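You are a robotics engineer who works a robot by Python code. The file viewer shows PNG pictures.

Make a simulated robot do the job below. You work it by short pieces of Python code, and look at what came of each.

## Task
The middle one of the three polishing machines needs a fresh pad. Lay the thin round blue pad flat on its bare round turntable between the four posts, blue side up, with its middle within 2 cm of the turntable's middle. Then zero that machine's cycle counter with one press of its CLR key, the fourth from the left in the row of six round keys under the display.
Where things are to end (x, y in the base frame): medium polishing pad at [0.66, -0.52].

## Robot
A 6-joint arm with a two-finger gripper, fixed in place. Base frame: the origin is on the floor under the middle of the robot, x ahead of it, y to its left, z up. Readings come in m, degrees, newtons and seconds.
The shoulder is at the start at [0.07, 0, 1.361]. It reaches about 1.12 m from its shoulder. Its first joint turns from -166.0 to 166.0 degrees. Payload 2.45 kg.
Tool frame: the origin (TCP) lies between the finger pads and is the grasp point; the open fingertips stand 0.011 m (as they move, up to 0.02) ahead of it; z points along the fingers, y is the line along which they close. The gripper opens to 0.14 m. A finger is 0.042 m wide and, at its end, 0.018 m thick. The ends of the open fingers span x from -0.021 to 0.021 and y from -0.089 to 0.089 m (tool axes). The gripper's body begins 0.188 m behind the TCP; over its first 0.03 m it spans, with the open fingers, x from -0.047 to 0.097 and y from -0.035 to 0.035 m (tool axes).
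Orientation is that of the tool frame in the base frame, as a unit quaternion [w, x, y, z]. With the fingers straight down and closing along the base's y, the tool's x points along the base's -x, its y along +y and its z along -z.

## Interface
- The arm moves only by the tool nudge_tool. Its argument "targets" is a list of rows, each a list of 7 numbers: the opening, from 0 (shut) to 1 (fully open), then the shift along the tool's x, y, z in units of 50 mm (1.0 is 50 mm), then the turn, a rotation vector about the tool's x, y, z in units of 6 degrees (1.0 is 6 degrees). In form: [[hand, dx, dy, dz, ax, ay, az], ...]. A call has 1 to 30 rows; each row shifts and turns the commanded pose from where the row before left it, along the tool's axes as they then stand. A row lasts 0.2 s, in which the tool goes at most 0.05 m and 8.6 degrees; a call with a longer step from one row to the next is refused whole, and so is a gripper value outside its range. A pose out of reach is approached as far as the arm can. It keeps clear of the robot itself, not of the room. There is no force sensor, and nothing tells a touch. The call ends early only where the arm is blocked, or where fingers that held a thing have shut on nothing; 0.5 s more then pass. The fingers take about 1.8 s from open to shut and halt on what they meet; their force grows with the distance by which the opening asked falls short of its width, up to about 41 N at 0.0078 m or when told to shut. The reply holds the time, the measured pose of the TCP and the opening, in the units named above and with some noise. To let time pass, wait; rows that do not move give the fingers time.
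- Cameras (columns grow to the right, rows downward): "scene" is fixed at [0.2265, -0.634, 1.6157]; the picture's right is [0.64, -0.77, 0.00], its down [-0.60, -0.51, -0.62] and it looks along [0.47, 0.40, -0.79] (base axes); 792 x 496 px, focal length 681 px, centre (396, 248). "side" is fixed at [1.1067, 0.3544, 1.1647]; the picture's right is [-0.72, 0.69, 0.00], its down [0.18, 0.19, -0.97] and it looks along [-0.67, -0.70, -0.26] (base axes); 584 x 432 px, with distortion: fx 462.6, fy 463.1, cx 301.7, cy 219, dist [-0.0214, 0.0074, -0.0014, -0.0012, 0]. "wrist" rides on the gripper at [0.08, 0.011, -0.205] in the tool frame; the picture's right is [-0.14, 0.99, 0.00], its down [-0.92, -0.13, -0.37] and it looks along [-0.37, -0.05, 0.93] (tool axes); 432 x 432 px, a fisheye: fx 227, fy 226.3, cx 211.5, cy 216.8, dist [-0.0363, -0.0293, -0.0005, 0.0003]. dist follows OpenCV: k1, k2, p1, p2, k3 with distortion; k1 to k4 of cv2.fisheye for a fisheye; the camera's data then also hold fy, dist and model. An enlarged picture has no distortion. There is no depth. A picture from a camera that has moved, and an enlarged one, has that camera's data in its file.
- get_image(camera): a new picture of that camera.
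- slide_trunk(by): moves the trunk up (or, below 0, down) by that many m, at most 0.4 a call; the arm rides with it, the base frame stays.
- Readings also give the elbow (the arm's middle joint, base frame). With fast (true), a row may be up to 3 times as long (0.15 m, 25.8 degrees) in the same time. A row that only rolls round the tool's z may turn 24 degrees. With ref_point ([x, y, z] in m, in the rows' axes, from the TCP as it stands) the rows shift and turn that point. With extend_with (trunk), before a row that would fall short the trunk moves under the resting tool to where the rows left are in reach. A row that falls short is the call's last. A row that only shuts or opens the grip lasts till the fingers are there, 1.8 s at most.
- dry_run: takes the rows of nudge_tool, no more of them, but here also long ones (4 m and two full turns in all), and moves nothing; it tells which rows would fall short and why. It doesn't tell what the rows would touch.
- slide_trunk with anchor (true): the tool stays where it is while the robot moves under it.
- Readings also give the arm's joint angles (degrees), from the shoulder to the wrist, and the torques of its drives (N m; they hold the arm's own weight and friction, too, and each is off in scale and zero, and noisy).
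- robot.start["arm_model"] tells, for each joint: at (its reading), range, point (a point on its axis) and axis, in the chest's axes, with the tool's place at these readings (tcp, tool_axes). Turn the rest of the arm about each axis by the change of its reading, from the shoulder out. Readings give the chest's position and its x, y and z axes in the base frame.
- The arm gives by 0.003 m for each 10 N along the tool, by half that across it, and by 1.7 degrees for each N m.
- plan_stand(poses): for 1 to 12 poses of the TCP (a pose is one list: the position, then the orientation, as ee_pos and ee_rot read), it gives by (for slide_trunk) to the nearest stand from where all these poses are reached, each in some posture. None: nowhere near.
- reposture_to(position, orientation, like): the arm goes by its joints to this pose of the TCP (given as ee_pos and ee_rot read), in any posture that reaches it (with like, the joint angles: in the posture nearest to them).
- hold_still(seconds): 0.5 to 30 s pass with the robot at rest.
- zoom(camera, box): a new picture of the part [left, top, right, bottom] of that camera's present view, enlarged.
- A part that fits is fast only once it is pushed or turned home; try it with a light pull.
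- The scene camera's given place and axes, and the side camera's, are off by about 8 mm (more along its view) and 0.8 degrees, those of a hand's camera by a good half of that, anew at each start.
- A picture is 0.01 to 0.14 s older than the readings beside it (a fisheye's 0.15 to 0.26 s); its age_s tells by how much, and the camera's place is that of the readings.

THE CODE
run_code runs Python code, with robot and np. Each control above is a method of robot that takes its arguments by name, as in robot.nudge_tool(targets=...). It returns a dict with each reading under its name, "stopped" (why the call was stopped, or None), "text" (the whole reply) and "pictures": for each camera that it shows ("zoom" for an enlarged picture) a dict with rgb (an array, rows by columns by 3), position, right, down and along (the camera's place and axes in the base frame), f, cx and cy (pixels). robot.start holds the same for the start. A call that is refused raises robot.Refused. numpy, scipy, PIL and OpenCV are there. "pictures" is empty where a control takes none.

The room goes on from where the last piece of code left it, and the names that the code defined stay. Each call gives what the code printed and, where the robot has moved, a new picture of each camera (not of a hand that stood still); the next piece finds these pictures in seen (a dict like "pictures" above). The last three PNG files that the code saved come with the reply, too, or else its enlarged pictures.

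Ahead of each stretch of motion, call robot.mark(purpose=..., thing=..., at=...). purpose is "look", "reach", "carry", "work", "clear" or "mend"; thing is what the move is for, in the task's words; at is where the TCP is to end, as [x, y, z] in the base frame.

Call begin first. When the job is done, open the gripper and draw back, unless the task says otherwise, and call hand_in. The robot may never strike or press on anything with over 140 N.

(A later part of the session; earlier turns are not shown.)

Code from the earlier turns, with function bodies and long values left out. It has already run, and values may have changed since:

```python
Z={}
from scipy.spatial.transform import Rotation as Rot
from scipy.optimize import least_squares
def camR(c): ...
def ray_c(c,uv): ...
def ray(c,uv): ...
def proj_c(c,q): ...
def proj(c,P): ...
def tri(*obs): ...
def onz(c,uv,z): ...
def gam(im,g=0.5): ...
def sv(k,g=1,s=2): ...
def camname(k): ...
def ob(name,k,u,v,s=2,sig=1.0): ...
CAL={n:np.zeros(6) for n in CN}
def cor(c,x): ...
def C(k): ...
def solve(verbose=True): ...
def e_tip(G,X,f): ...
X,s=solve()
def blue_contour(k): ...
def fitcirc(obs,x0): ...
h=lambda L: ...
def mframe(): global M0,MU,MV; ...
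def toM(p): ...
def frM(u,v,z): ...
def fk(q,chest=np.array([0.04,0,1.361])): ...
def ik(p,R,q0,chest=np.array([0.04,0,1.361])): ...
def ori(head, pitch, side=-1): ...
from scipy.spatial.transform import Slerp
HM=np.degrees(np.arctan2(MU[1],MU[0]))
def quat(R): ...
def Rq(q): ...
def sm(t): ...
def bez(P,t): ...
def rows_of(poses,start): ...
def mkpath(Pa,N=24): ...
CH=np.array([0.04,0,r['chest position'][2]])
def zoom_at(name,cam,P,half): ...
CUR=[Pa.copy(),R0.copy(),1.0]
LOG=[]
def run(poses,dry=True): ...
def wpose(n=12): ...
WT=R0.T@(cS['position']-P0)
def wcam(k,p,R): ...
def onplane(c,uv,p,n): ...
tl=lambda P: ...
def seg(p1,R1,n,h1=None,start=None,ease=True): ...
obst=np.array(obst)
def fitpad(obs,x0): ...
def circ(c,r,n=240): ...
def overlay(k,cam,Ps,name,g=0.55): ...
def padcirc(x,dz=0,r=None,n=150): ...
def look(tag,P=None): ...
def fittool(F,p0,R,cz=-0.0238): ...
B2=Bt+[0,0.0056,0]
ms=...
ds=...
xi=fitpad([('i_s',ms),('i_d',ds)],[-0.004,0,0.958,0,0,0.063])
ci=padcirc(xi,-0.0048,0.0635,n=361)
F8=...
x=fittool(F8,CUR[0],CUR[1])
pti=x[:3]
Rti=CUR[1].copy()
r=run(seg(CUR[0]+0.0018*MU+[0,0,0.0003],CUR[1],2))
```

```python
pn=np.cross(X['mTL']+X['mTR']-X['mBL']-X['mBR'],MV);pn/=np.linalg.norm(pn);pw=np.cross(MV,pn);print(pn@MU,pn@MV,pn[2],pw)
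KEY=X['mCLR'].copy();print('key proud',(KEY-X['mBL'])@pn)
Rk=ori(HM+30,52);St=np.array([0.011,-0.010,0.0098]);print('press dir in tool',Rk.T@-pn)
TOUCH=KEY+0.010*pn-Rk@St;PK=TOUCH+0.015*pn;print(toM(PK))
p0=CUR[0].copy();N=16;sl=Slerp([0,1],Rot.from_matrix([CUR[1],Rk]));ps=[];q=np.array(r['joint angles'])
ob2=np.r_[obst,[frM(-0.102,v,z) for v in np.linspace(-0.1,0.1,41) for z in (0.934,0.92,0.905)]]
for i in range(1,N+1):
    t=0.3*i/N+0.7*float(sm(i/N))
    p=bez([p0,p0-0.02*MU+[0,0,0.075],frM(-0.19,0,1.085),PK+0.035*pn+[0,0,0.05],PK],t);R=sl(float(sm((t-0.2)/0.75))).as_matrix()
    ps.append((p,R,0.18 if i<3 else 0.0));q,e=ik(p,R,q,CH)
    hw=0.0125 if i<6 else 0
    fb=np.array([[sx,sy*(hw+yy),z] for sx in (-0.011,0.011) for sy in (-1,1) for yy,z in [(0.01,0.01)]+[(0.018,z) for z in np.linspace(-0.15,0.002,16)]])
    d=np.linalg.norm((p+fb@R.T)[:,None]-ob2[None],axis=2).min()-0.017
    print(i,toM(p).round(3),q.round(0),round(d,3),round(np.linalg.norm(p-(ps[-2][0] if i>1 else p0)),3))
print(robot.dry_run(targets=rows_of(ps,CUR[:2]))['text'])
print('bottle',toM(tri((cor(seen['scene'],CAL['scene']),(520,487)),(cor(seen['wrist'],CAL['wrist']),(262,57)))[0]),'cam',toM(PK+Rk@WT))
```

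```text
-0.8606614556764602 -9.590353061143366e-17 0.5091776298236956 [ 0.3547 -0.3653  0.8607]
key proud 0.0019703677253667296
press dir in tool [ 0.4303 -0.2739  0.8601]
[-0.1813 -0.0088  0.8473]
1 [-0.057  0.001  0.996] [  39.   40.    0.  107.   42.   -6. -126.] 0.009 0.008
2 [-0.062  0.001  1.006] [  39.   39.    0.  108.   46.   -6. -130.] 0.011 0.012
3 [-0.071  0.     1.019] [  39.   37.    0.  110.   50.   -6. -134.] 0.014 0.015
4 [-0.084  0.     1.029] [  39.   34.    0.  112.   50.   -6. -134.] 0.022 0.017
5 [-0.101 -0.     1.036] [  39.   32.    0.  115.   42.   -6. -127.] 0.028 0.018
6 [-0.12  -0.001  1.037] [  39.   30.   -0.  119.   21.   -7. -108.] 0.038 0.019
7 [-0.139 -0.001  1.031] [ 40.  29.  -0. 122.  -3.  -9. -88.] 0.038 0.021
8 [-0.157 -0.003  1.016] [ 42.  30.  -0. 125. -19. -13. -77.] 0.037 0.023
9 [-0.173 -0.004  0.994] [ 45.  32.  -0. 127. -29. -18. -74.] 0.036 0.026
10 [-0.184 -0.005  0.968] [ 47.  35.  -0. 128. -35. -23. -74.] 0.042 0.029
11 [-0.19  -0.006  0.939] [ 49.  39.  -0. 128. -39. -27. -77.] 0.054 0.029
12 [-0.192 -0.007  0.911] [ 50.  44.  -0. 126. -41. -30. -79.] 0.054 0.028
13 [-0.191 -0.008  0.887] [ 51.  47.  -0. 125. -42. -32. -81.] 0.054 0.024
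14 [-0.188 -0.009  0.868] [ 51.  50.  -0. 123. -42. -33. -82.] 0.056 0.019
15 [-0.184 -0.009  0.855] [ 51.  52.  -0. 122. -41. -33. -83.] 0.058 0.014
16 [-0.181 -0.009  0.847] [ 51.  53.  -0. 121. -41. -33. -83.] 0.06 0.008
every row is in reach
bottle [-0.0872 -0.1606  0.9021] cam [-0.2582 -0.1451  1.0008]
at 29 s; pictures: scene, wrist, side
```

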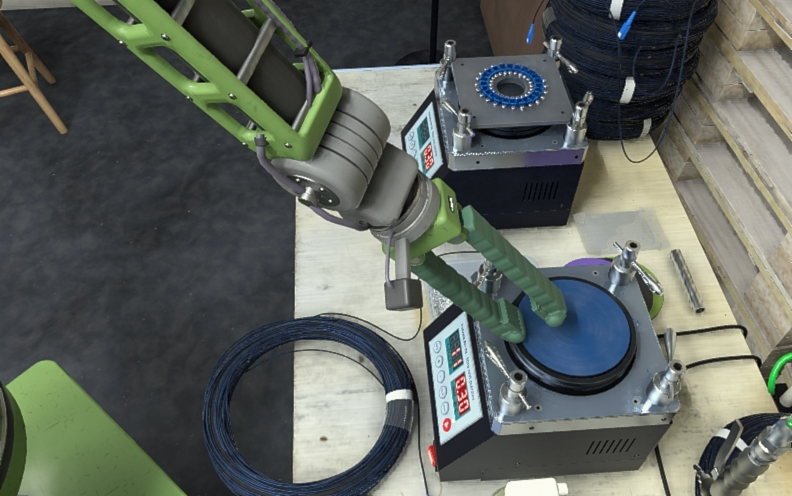

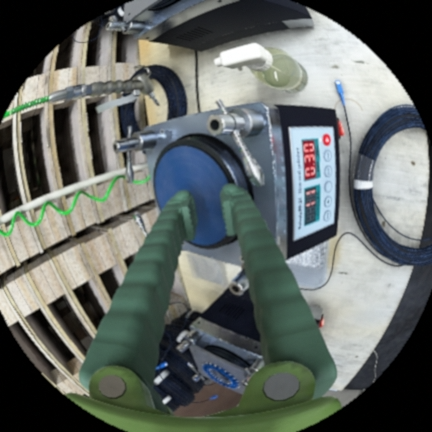

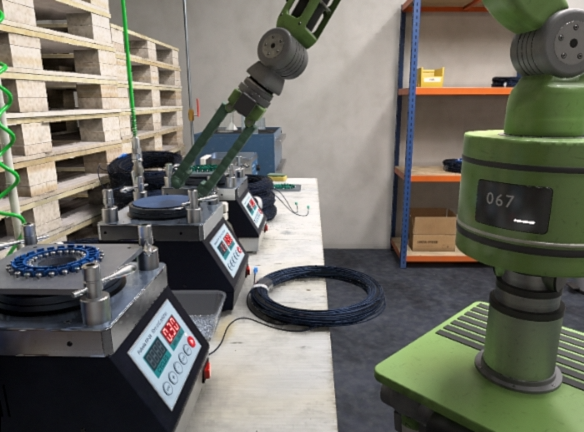

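```python
ps2=[];q=np.array(r['joint angles']);qq=[]
for i,(p,R,hn) in enumerate(ps,1):
    t=0.3*i/N+0.7*float(sm(i/N));R=sl(min(1,0.6*t+0.4*float(sm(t/0.9)))).as_matrix();ps2.append((p,R,hn));q,e=ik(p,R,q,CH);qq.append(q[4:6].round(0).tolist())
print(qq)
robot.mark(purpose='reach',thing='CLR key',at=list(map(float,PK)))
r=run(ps2)
def lookk(tag):
    zoom_at(tag+'_w','wrist',KEY+0.012*pn,45);zoom_at(tag+'_d','side',KEY+0.015*pn,49);zoom_at(tag+'_s','scene',KEY+0.012*pn,66)
    for k in ['_w','_d','_s']: sv(tag+k,0.75)
lookk('n')
```

```text
[[39.0, -6.0], [36.0, -5.0], [27.0, -5.0], [7.0, -4.0], [-15.0, -5.0], [-30.0, -7.0], [-36.0, -11.0], [-38.0, -15.0], [-39.0, -19.0], [-39.0, -23.0], [-39.0, -27.0], [-39.0, -30.0], [-39.0, -32.0], [-40.0, -33.0], [-40.0, -33.0], [-41.0, -33.0]]
time: 33.1
ee_pos: [0.5329, -0.3955, 0.8476]
ee_rot: [0.198, -0.567, 0.756, -0.26]
width: 0.0002
joint angles: [51.5, 53.4, 0.0, 120.5, -40.9, -33.3, -83.1]
joint torques: [-0.42, -25.83, 0.03, -2.94, 0.02, -1.04, -0.12]
elbow: [0.2922, -0.2821, 1.4734]
joints allow a turn about the tool's z of: [250.0, -90.0]
trunk travel left (down, up): [-0.071, 0.159]
chest position: [0.0391, -0.0009, 1.2612]
chest axes: [[1.0, 0.0, 0.0002], [0.0, 1.0, 0.0], [-0.0002, 0.0, 1.0]]
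stopped None err [0.     0.0009 0.0003] [ 0.1538 -0.0027  0.418 ]
at 33 s; pictures: scene, wrist, side, n_w.png, n_d.png, n_s.png
```

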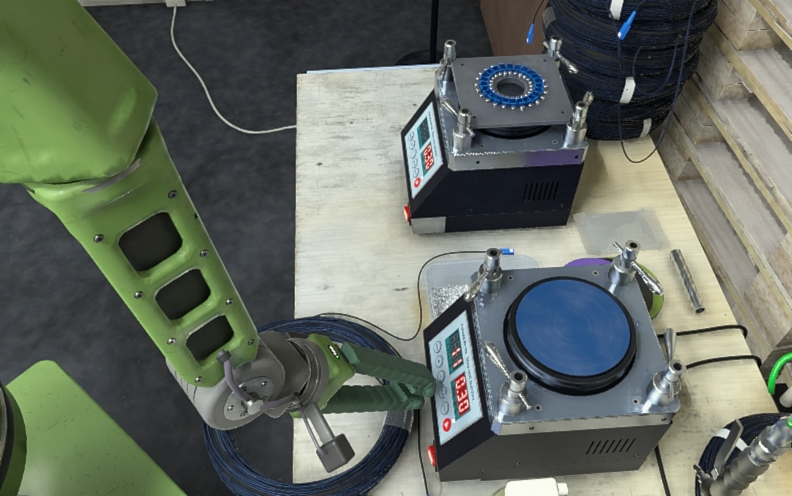

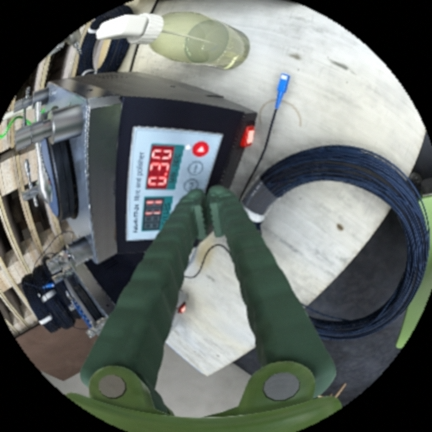

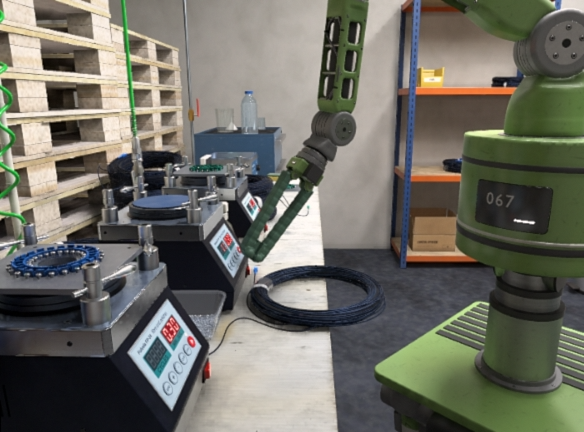

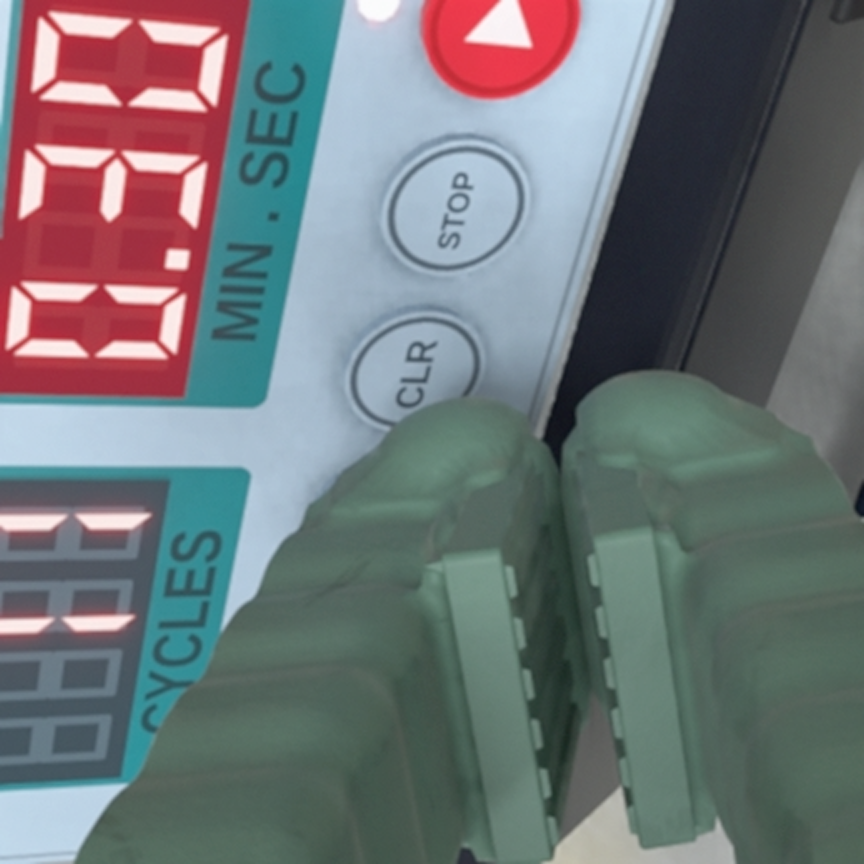

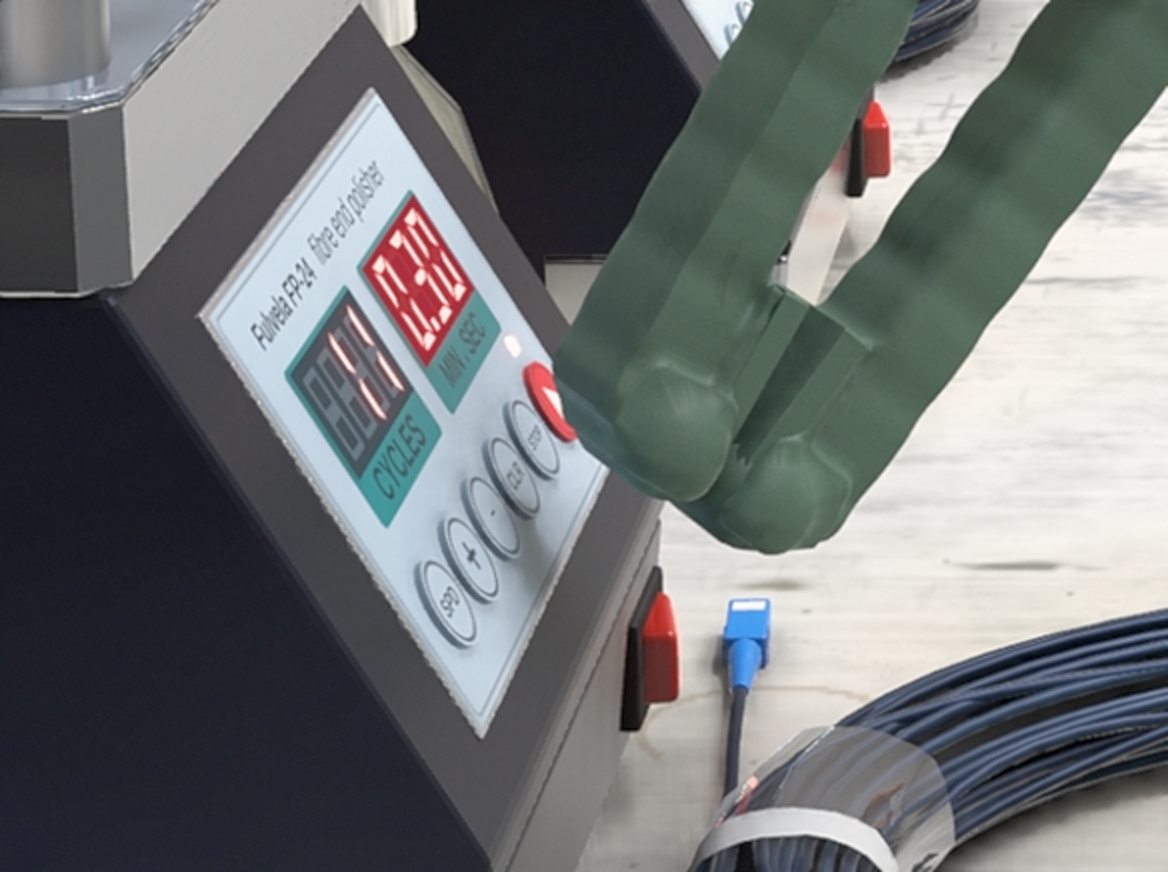

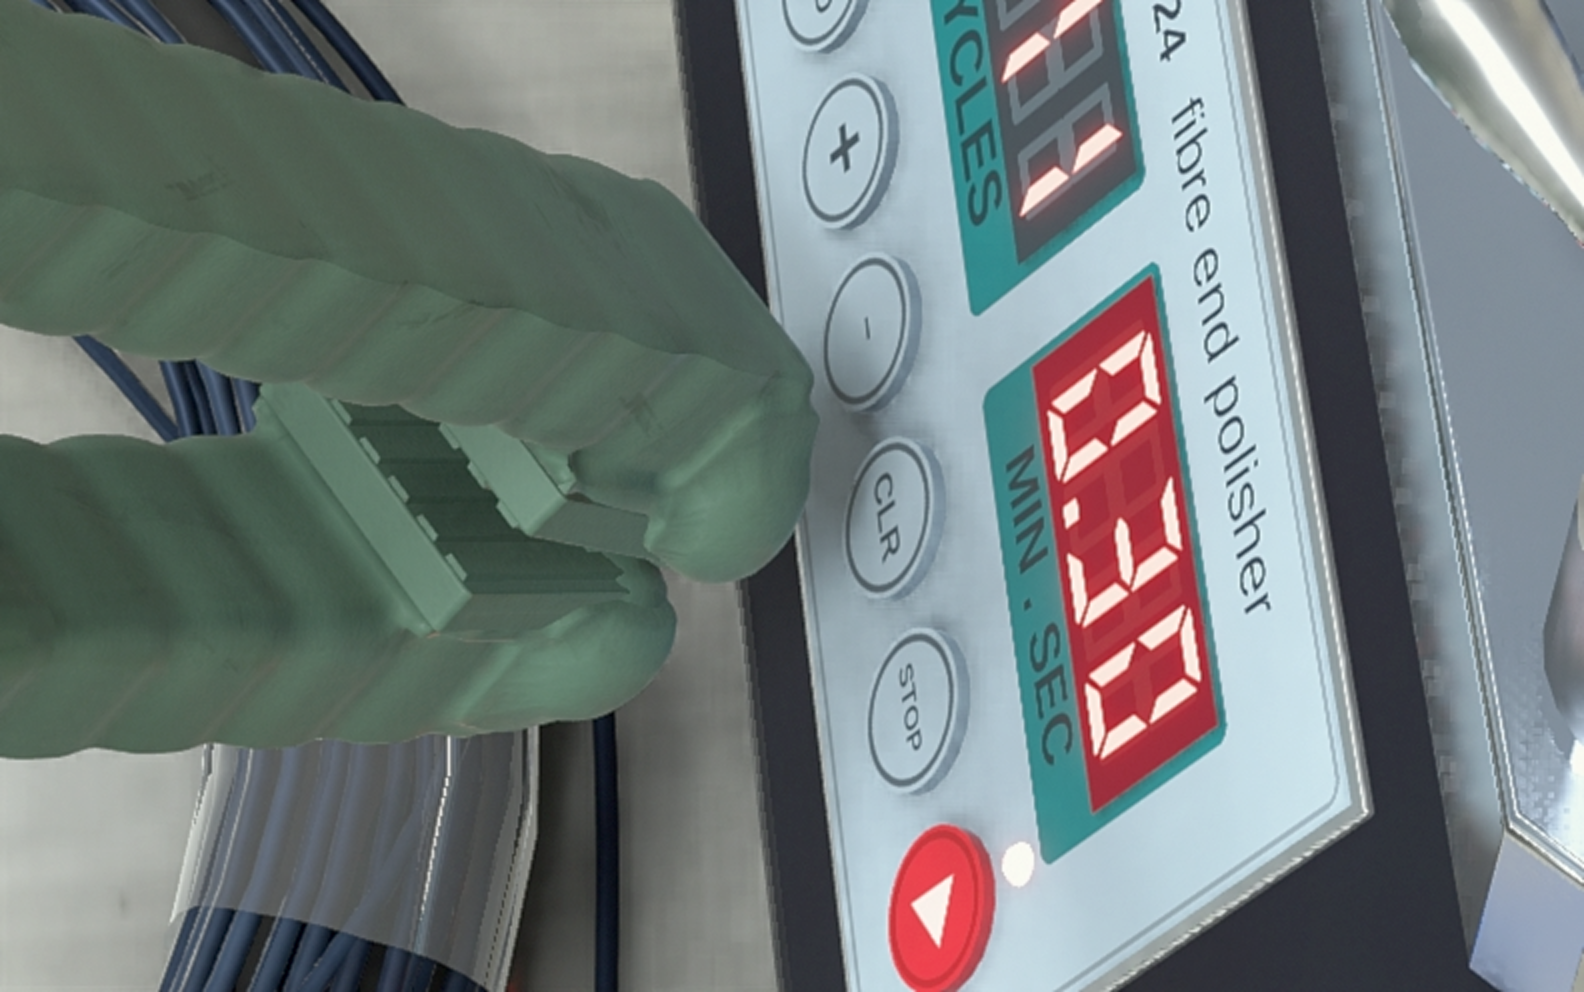

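```python
F9=[((1,1),'n_s',(470,595)),((1,-1),'n_s',(529,536)),((-1,1),'n_d',(843,328)),((-1,-1),'n_d',(812,306))]
KO=[('mCLR',(415,373)),('mSTOP',(457,207)),('mLED',(378,2))]
def res(x):
    R=CUR[1]@Rot.from_rotvec(x[4:7]).as_matrix()
    a=[proj(C(k),x[:3]+R@(np.array([0.016,x[3],-0.0238])*[sg[0],sg[1],1]))[0]-np.array(uv)/2 for sg,k,uv in F9]
    a+=[proj(wcam('n_w',x[:3],R),X[n])[0]-np.array(uv)/2 for n,uv in KO]
    return np.concatenate(a+[x[4:7]/0.005])
x=fittool(F9,CUR[0],CUR[1])
s_=least_squares(res,np.r_[x,0,0,0],x_scale=0.01);print(s_.x[:3]-CUR[0],np.degrees(s_.x[4:]),s_.fun.round(1))
ptn=s_.x[:3];Rtn=CUR[1]@Rot.from_rotvec(s_.x[4:7]).as_matrix()
kf=lambda P:np.round(1000*np.array([(P-KEY)@MV,(P-KEY)@pw,(P-KEY)@pn]),1)
print('sphere centre (row, up, out) mm',kf(ptn+Rtn@St))
for nm,P in [('ridge',[0.014,-0.0215,0.0128]),('shank corner',[0.013,-0.0255,0.0089]),('other sphere',[-0.011,-0.010,0.0098]),('lower sphere',[0.011,0.010,0.0098])]: print(nm,kf(ptn+Rtn@P))
def sph(cam,c,r):
    d=c-cam['position'];d/=np.linalg.norm(d);e1=np.cross(d,[0,0,1]);e1/=np.linalg.norm(e1);e2=np.cross(d,e1);a=np.linspace(0,2*np.pi,60)
    return c+r*(np.outer(np.cos(a),e1)+np.outer(np.sin(a),e2))
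for k in ['n_s','n_d','n_w']:
    cam=wcam(k,ptn,Rtn) if k=='n_w' else C(k)
    overlay(k,cam,[np.concatenate([sph(cam,ptn+Rtn@(St*[sx,sy,1]),0.010) for sx in (1,-1) for sy in (1,-1)]),KEY+np.outer(np.linspace(0,0.025,26),pn),ptn+np.array([[xx,-0.0215,0.0128] for xx in np.linspace(-0.014,0.014,29)])@Rtn.T],'o'+k,0.7)
```

```text
tool M [-0.1802 -0.0091  0.8473] minus cmd [ 0.0005 -0.001  -0.    ] b [0.0043] res [ 0.8 -0.2 -0.5  0.1  1.4  0.2 -0.8 -0.2]
[ 0.0006 -0.0009 -0.    ] [ 0.0869 -0.1084  0.1023] [ 0.7 -0.4 -0.6 -0.1  1.4  0.2 -0.9 -0.2 -0.1 -0.2 -0.4  1.1  0.4 -0.4  0.3 -0.4  0.4]
sphere centre (row, up, out) mm [-0.2  0.5 24.1]
ridge [ 2.7 10.2 17. ]
shank corner [ 3.9 15.  19.7]
other sphere [18.9 -5.  33.6]
lower sphere [ -8.  -17.   29.5]
at 33 s; pictures: on_s.png, on_d.png, on_w.png
```

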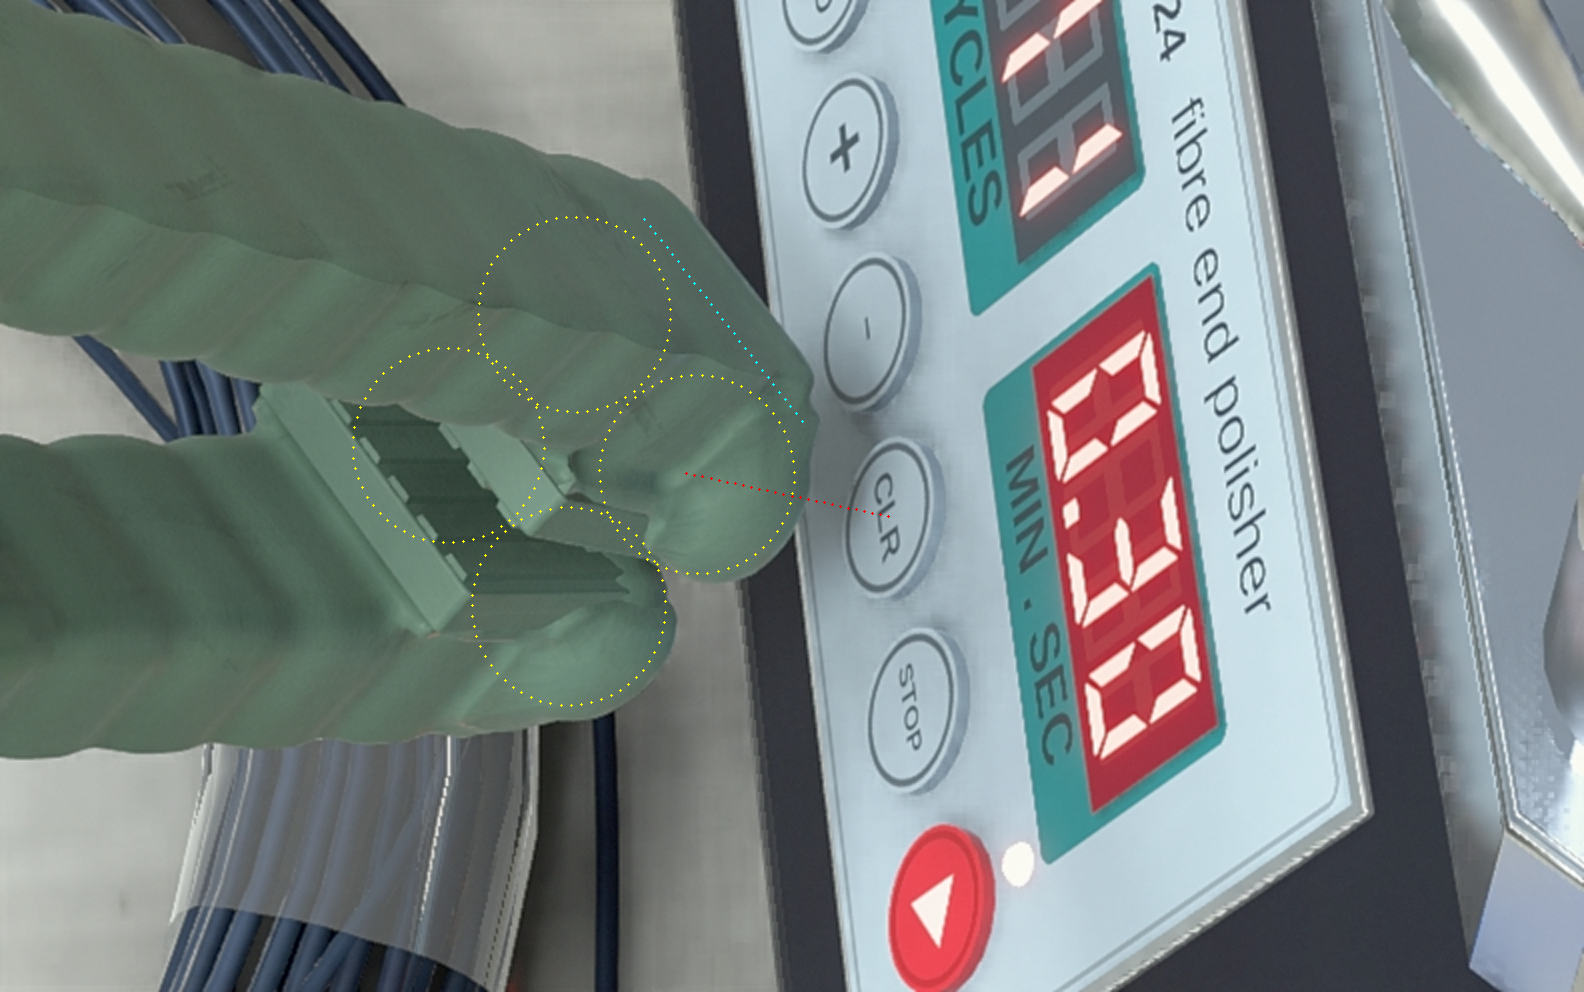

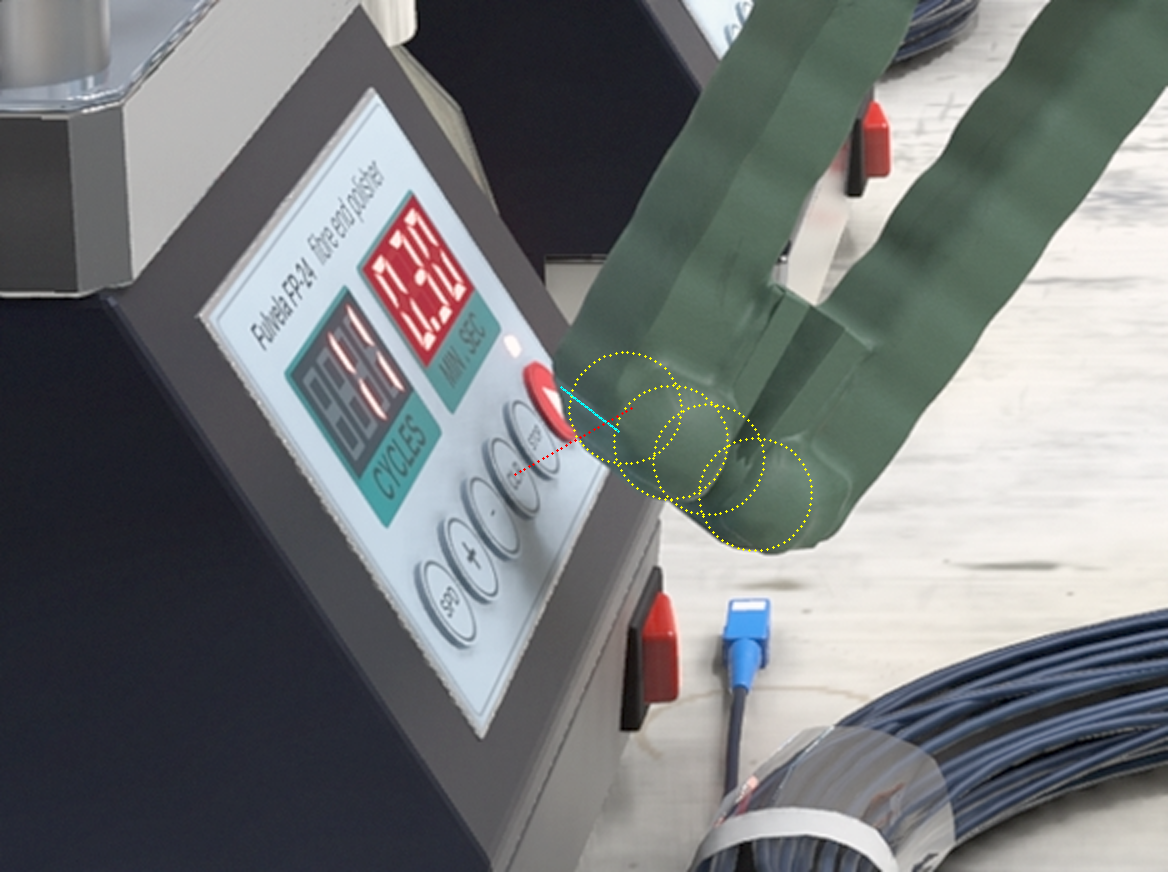

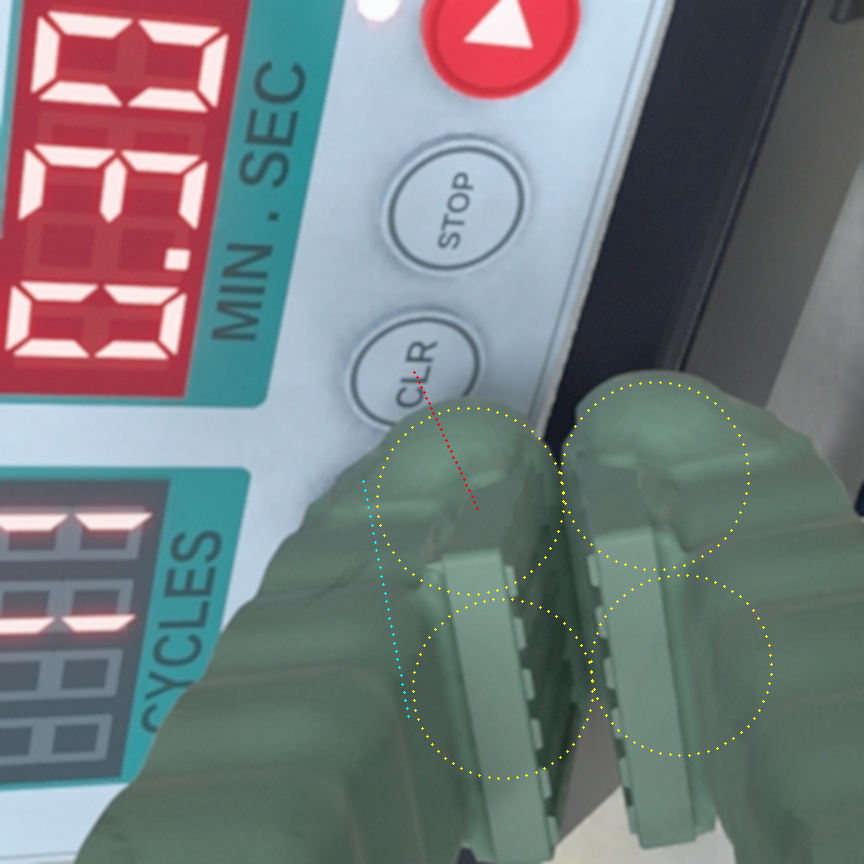

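```python
OFFn=ptn-CUR[0]
Rk2=ori(HM+30,49.5)
def kp(out,R): return KEY+0.0008*MV-0.0008*pw+(0.0104+out)*pn-R@St-OFFn
ps=[(kp(o,ori(HM+30,pi)),ori(HM+30,pi),0.0) for o,pi in [(0.011,51.3),(0.0065,50.1),(0.0025,49.5),(0,49.5),(-0.0018,49.5),(-0.003,49.5)]]
robot.mark(purpose='work',thing='CLR key',at=list(map(float,ps[-1][0])))
r=run(ps)
Z['pr_s']=robot.zoom(camera='scene',box=[385,330,517,420])['pictures']['zoom'];sv('pr_s',0.8)
```

```text
time: 34.6
ee_pos: [0.5417, -0.4056, 0.8386]
ee_rot: [0.209, -0.567, 0.747, -0.278]
width: 0.0002
joint angles: [52.1, 56.2, 0.0, 118.6, -40.5, -36.6, -84.9]
joint torques: [0.44, -26.45, 0.39, -4.48, 0.3, -1.03, -0.06]
elbow: [0.2968, -0.2897, 1.4577]
joints allow a turn about the tool's z of: [250.0, -80.0]
trunk travel left (down, up): [-0.071, 0.159]
chest position: [0.0391, -0.0007, 1.2612]
chest axes: [[1.0, 0.0, 0.0002], [0.0, 1.0, -0.0002], [-0.0002, 0.0002, 1.0]]
stopped None err [-0.0013 -0.0001  0.0015] [ 0.1958  0.0144 -0.2477]
at 35 s; pictures: scene, wrist, side, pr_s.png
```

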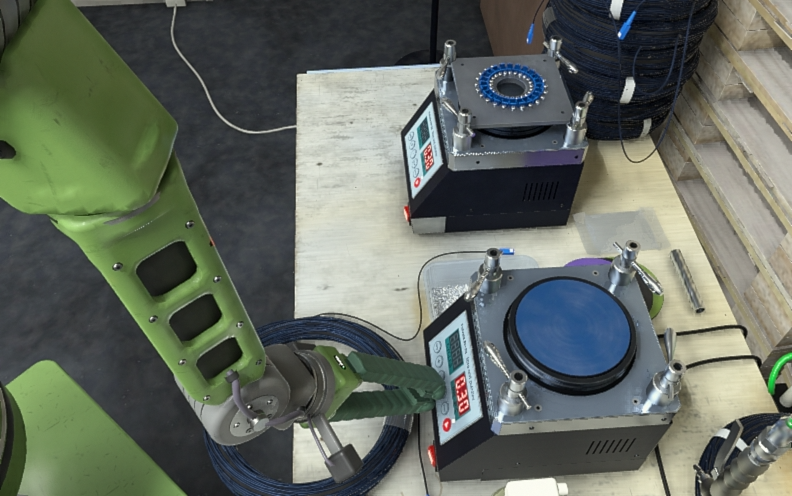

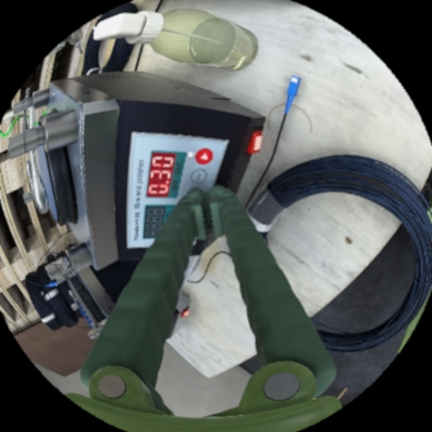

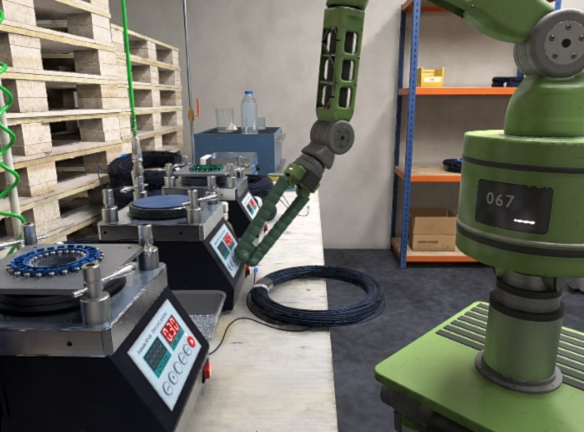

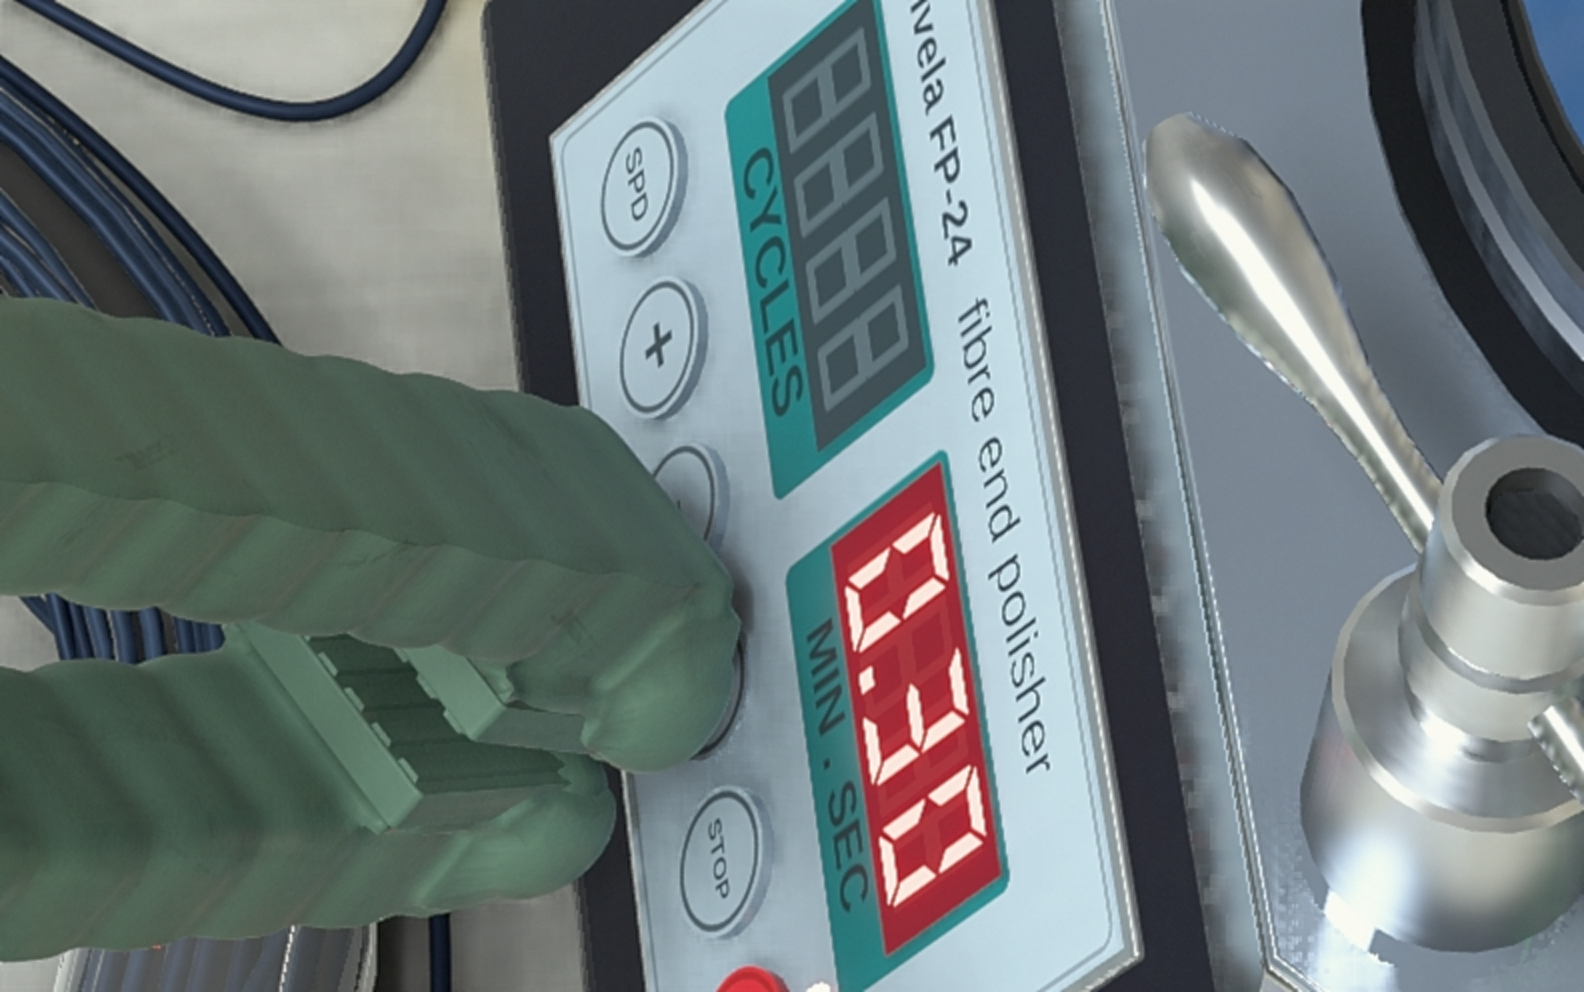

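```python
p0=CUR[0].copy();END=frM(-0.31,-0.01,1.0);N=10;ps=[]
for i in range(1,N+1):
    t=0.3*i/N+0.7*float(sm(i/N));p=bez([p0,p0+0.11*pn,END],t)
    ps.append((p,CUR[1].copy(),1.0 if (p-p0)@pn>0.06 else 0.0))
robot.mark(purpose='clear',thing='CLR key',at=list(map(float,END)))
r=run(ps)
zoom_at('z_s','scene',frM(-0.05,0,0.92),150);zoom_at('z_d','side',frM(-0.025,0,0.96),60);zoom_at('z_w','wrist',frM(-0.1,0,0.89),80)
for k in ['z_s','z_d','z_w']: sv(k,0.75)
cs=blue_contour('z_s');P=toM(onz(C('z_s'),cs,0.9562));s_=least_squares(lambda x:np.linalg.norm(P[:,:2]-x[:2],axis=1)-x[2],[0,0,0.063],loss='soft_l1',f_scale=0.0005)
print('pad centre off turntable (u,v), radius',s_.x,'base',frM(s_.x[0],s_.x[1],0.9562))
```

```text
DRY would fall short: row 10 (row 10: joint 3 at its end (1 is at the shoulder); short by 0.008 m and 0.0 degrees; the last pose is in reach with the trunk moved by 0.05 m; with extend_with the robot looks for a place from which the rows are in reach)
pad centre off turntable (u,v), radius [-0.0003 -0.0001  0.0632] base [ 0.6652 -0.5202  0.9562]
at 35 s; pictures: scene, wrist, side, z_s.png, z_d.png, z_w.png
```

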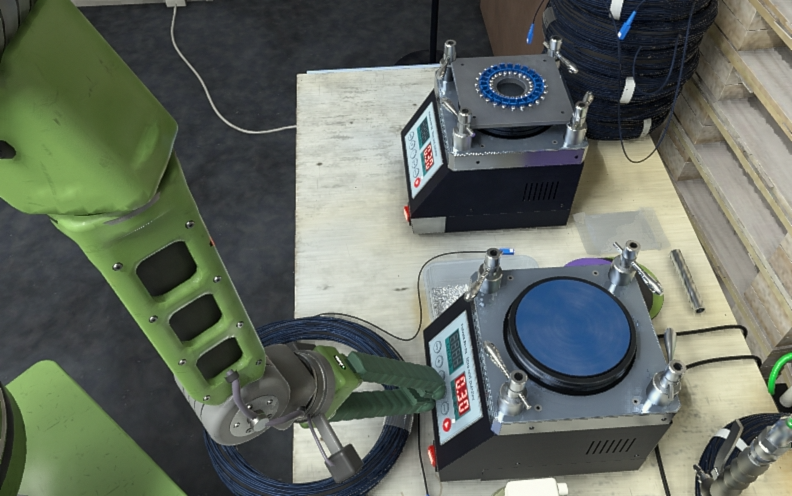

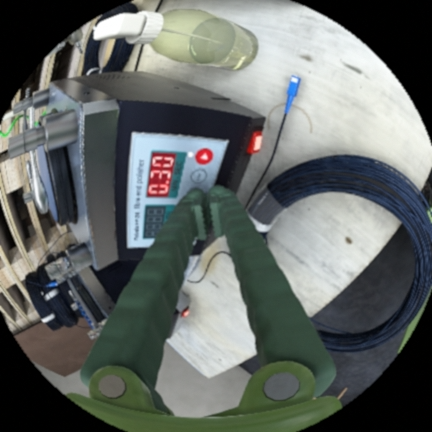

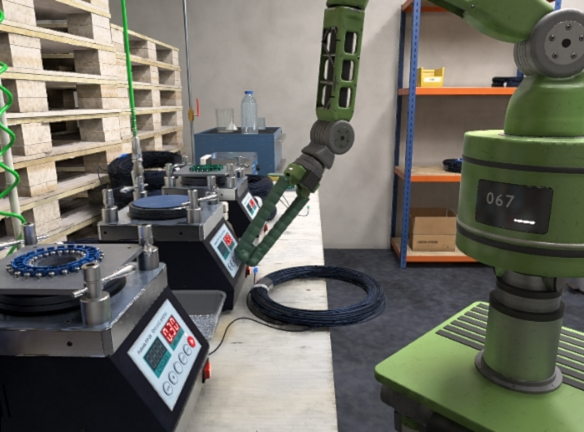

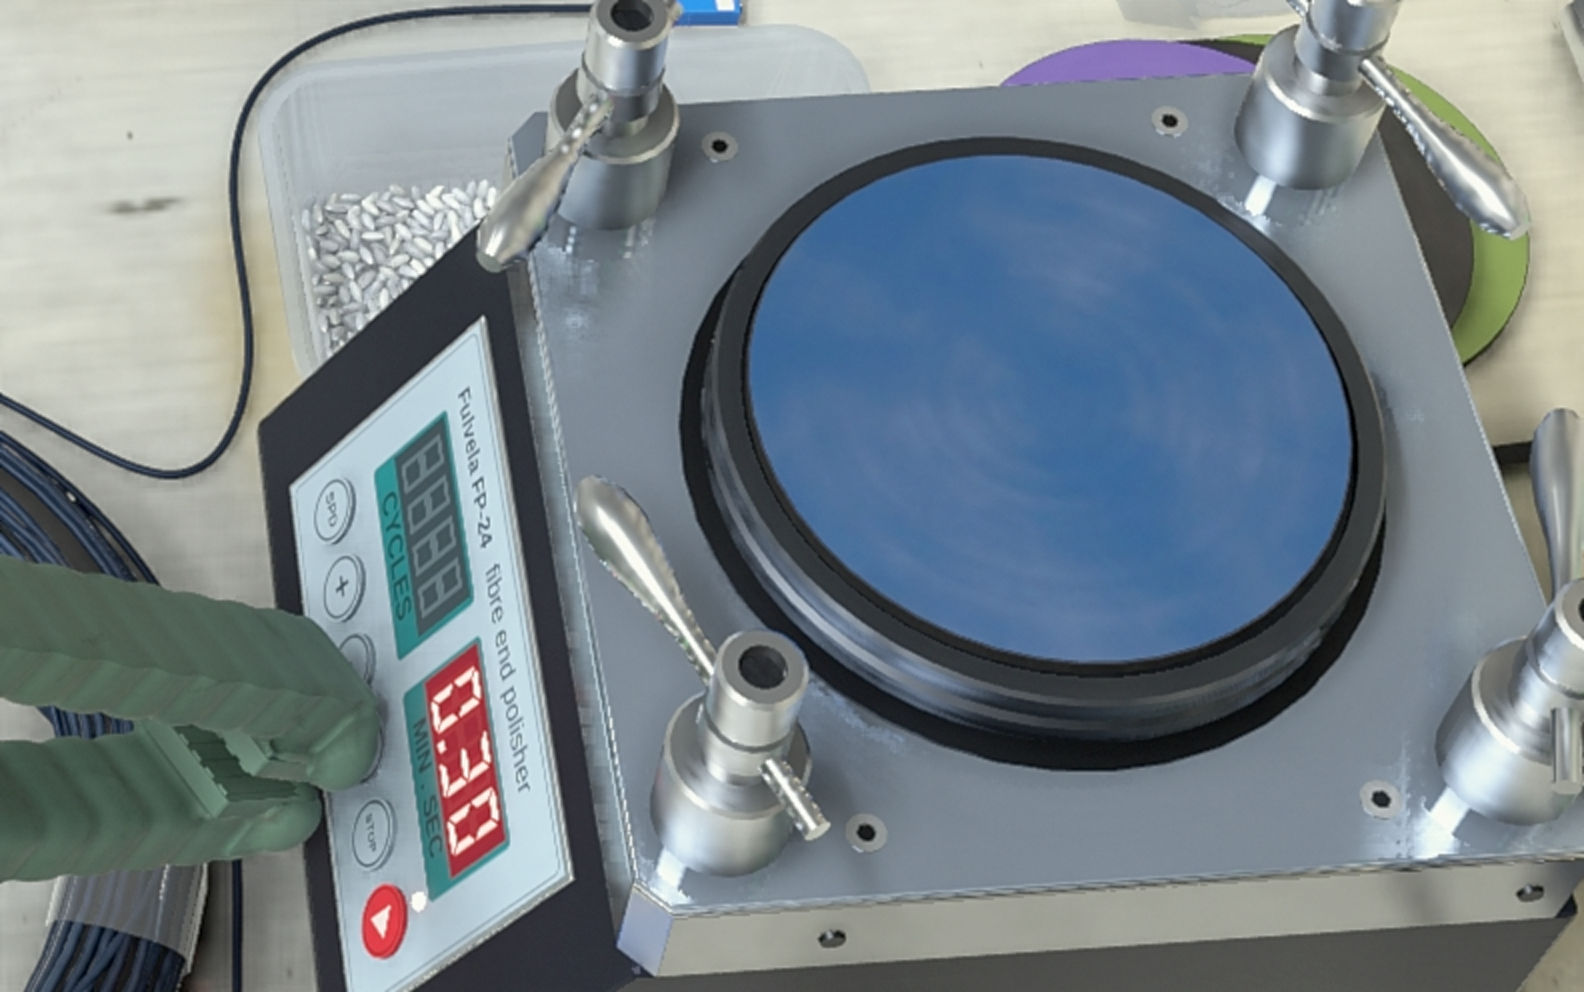

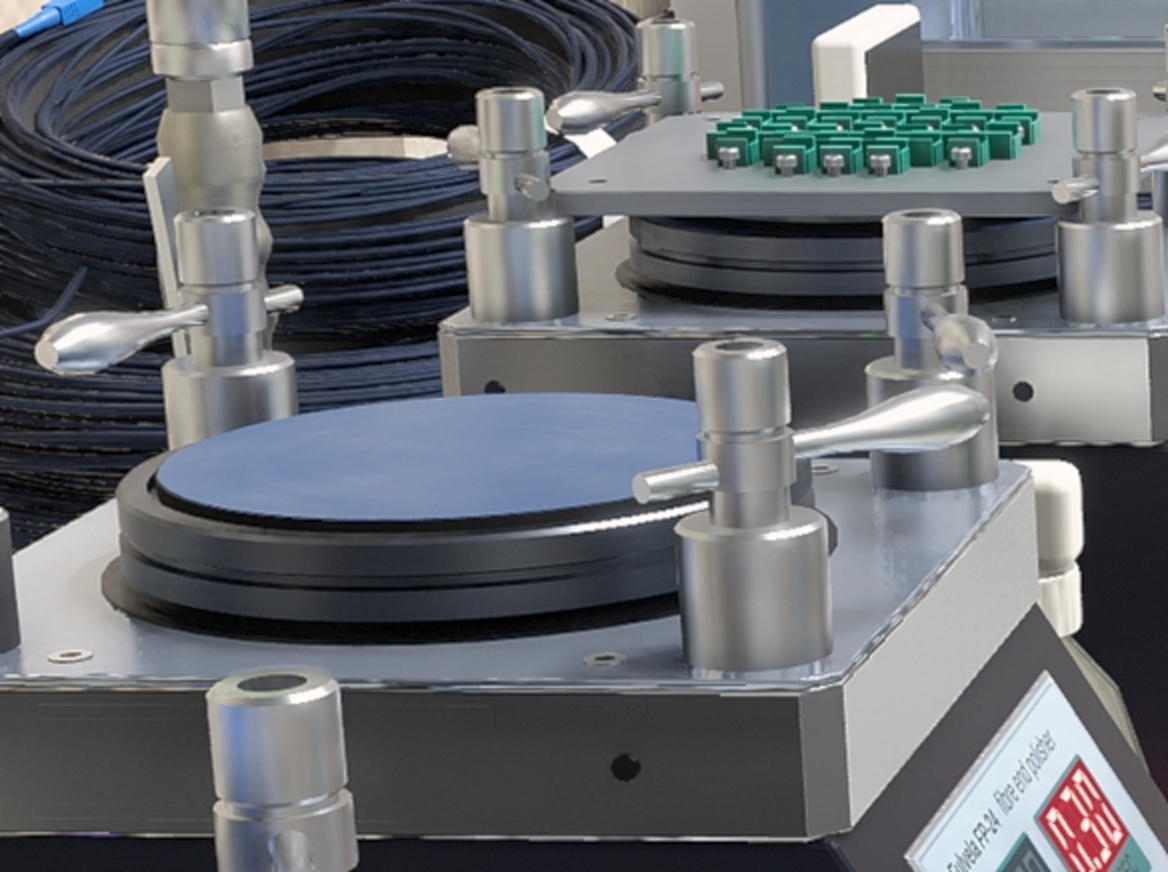

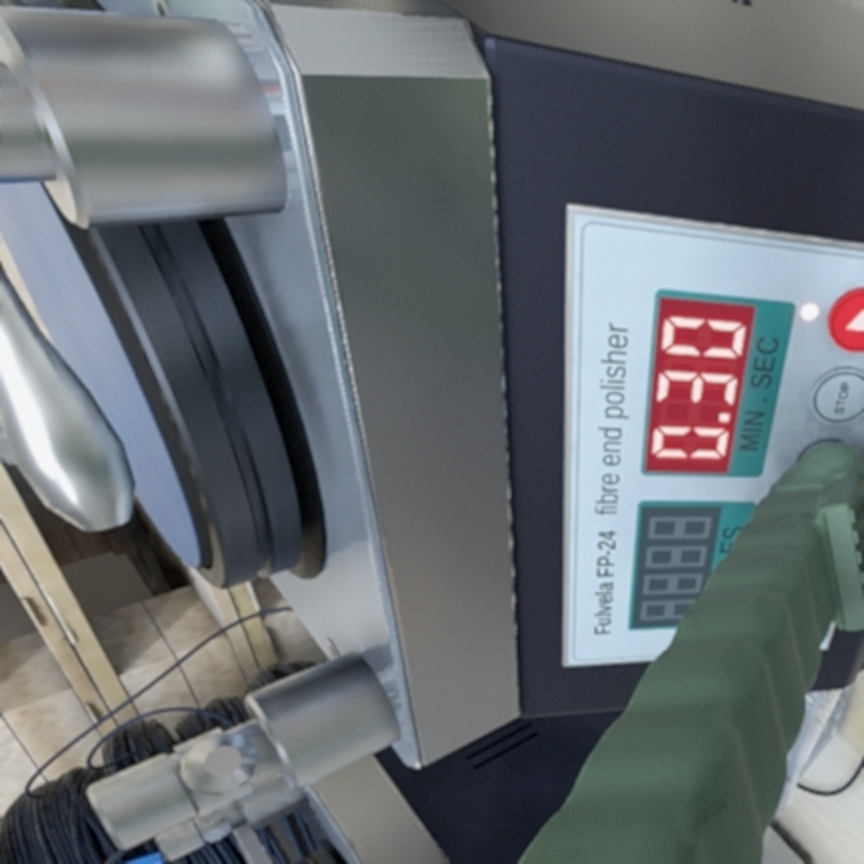

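```python
p0=CUR[0].copy();END=frM(-0.29,-0.015,0.965);N=10;ps=[]
for i in range(1,N+1):
    t=0.3*i/N+0.7*float(sm(i/N));p=bez([p0,p0+0.10*pn,END],t)
    ps.append((p,CUR[1].copy(),1.0 if (p-p0)@pn>0.055 else 0.0))
robot.mark(purpose='clear',thing='CLR key',at=list(map(float,END)))
r=run(ps)
zoom_at('z_s','scene',frM(-0.05,0,0.92),150);zoom_at('z_w','wrist',frM(-0.1,0,0.89),60)
for k in ['z_s','z_w']: sv(k,0.75)
cs=blue_contour('z_s');P=toM(onz(C('z_s'),cs,0.9562));s_=least_squares(lambda x:np.linalg.norm(P[:,:2]-x[:2],axis=1)-x[2],[0,0,0.063],loss='soft_l1',f_scale=0.0005)
print('pad centre off turntable (u,v), radius',s_.x,'base',frM(s_.x[0],s_.x[1],0.9562))
```

```text
time: 37.0
ee_pos: [0.4527, -0.3219, 0.9641]
ee_rot: [0.207, -0.567, 0.748, -0.277]
width: 0.1311
joint angles: [55.5, 32.6, 0.0, 143.7, -42.3, -37.6, -86.5]
joint torques: [0.29, -18.87, 0.1, -2.62, -0.03, -0.99, -0.08]
elbow: [0.2159, -0.2101, 1.5897]
joints allow a turn about the tool's z of: [260.0, -80.0]
trunk travel left (down, up): [-0.071, 0.159]
chest position: [0.0403, 0.0007, 1.2604]
chest axes: [[1.0, 0.0, -0.0001], [0.0, 1.0, 0.0001], [0.0001, -0.0001, 1.0]]
stopped None err [ 0.      0.0008 -0.0009] [-0.0512  0.145  -0.2223]
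pad centre off turntable (u,v), radius [-0.0003 -0.0001  0.0632] base [ 0.6652 -0.5202  0.9562]
at 37 s; pictures: scene, wrist, side, z_s.png, z_w.png
```

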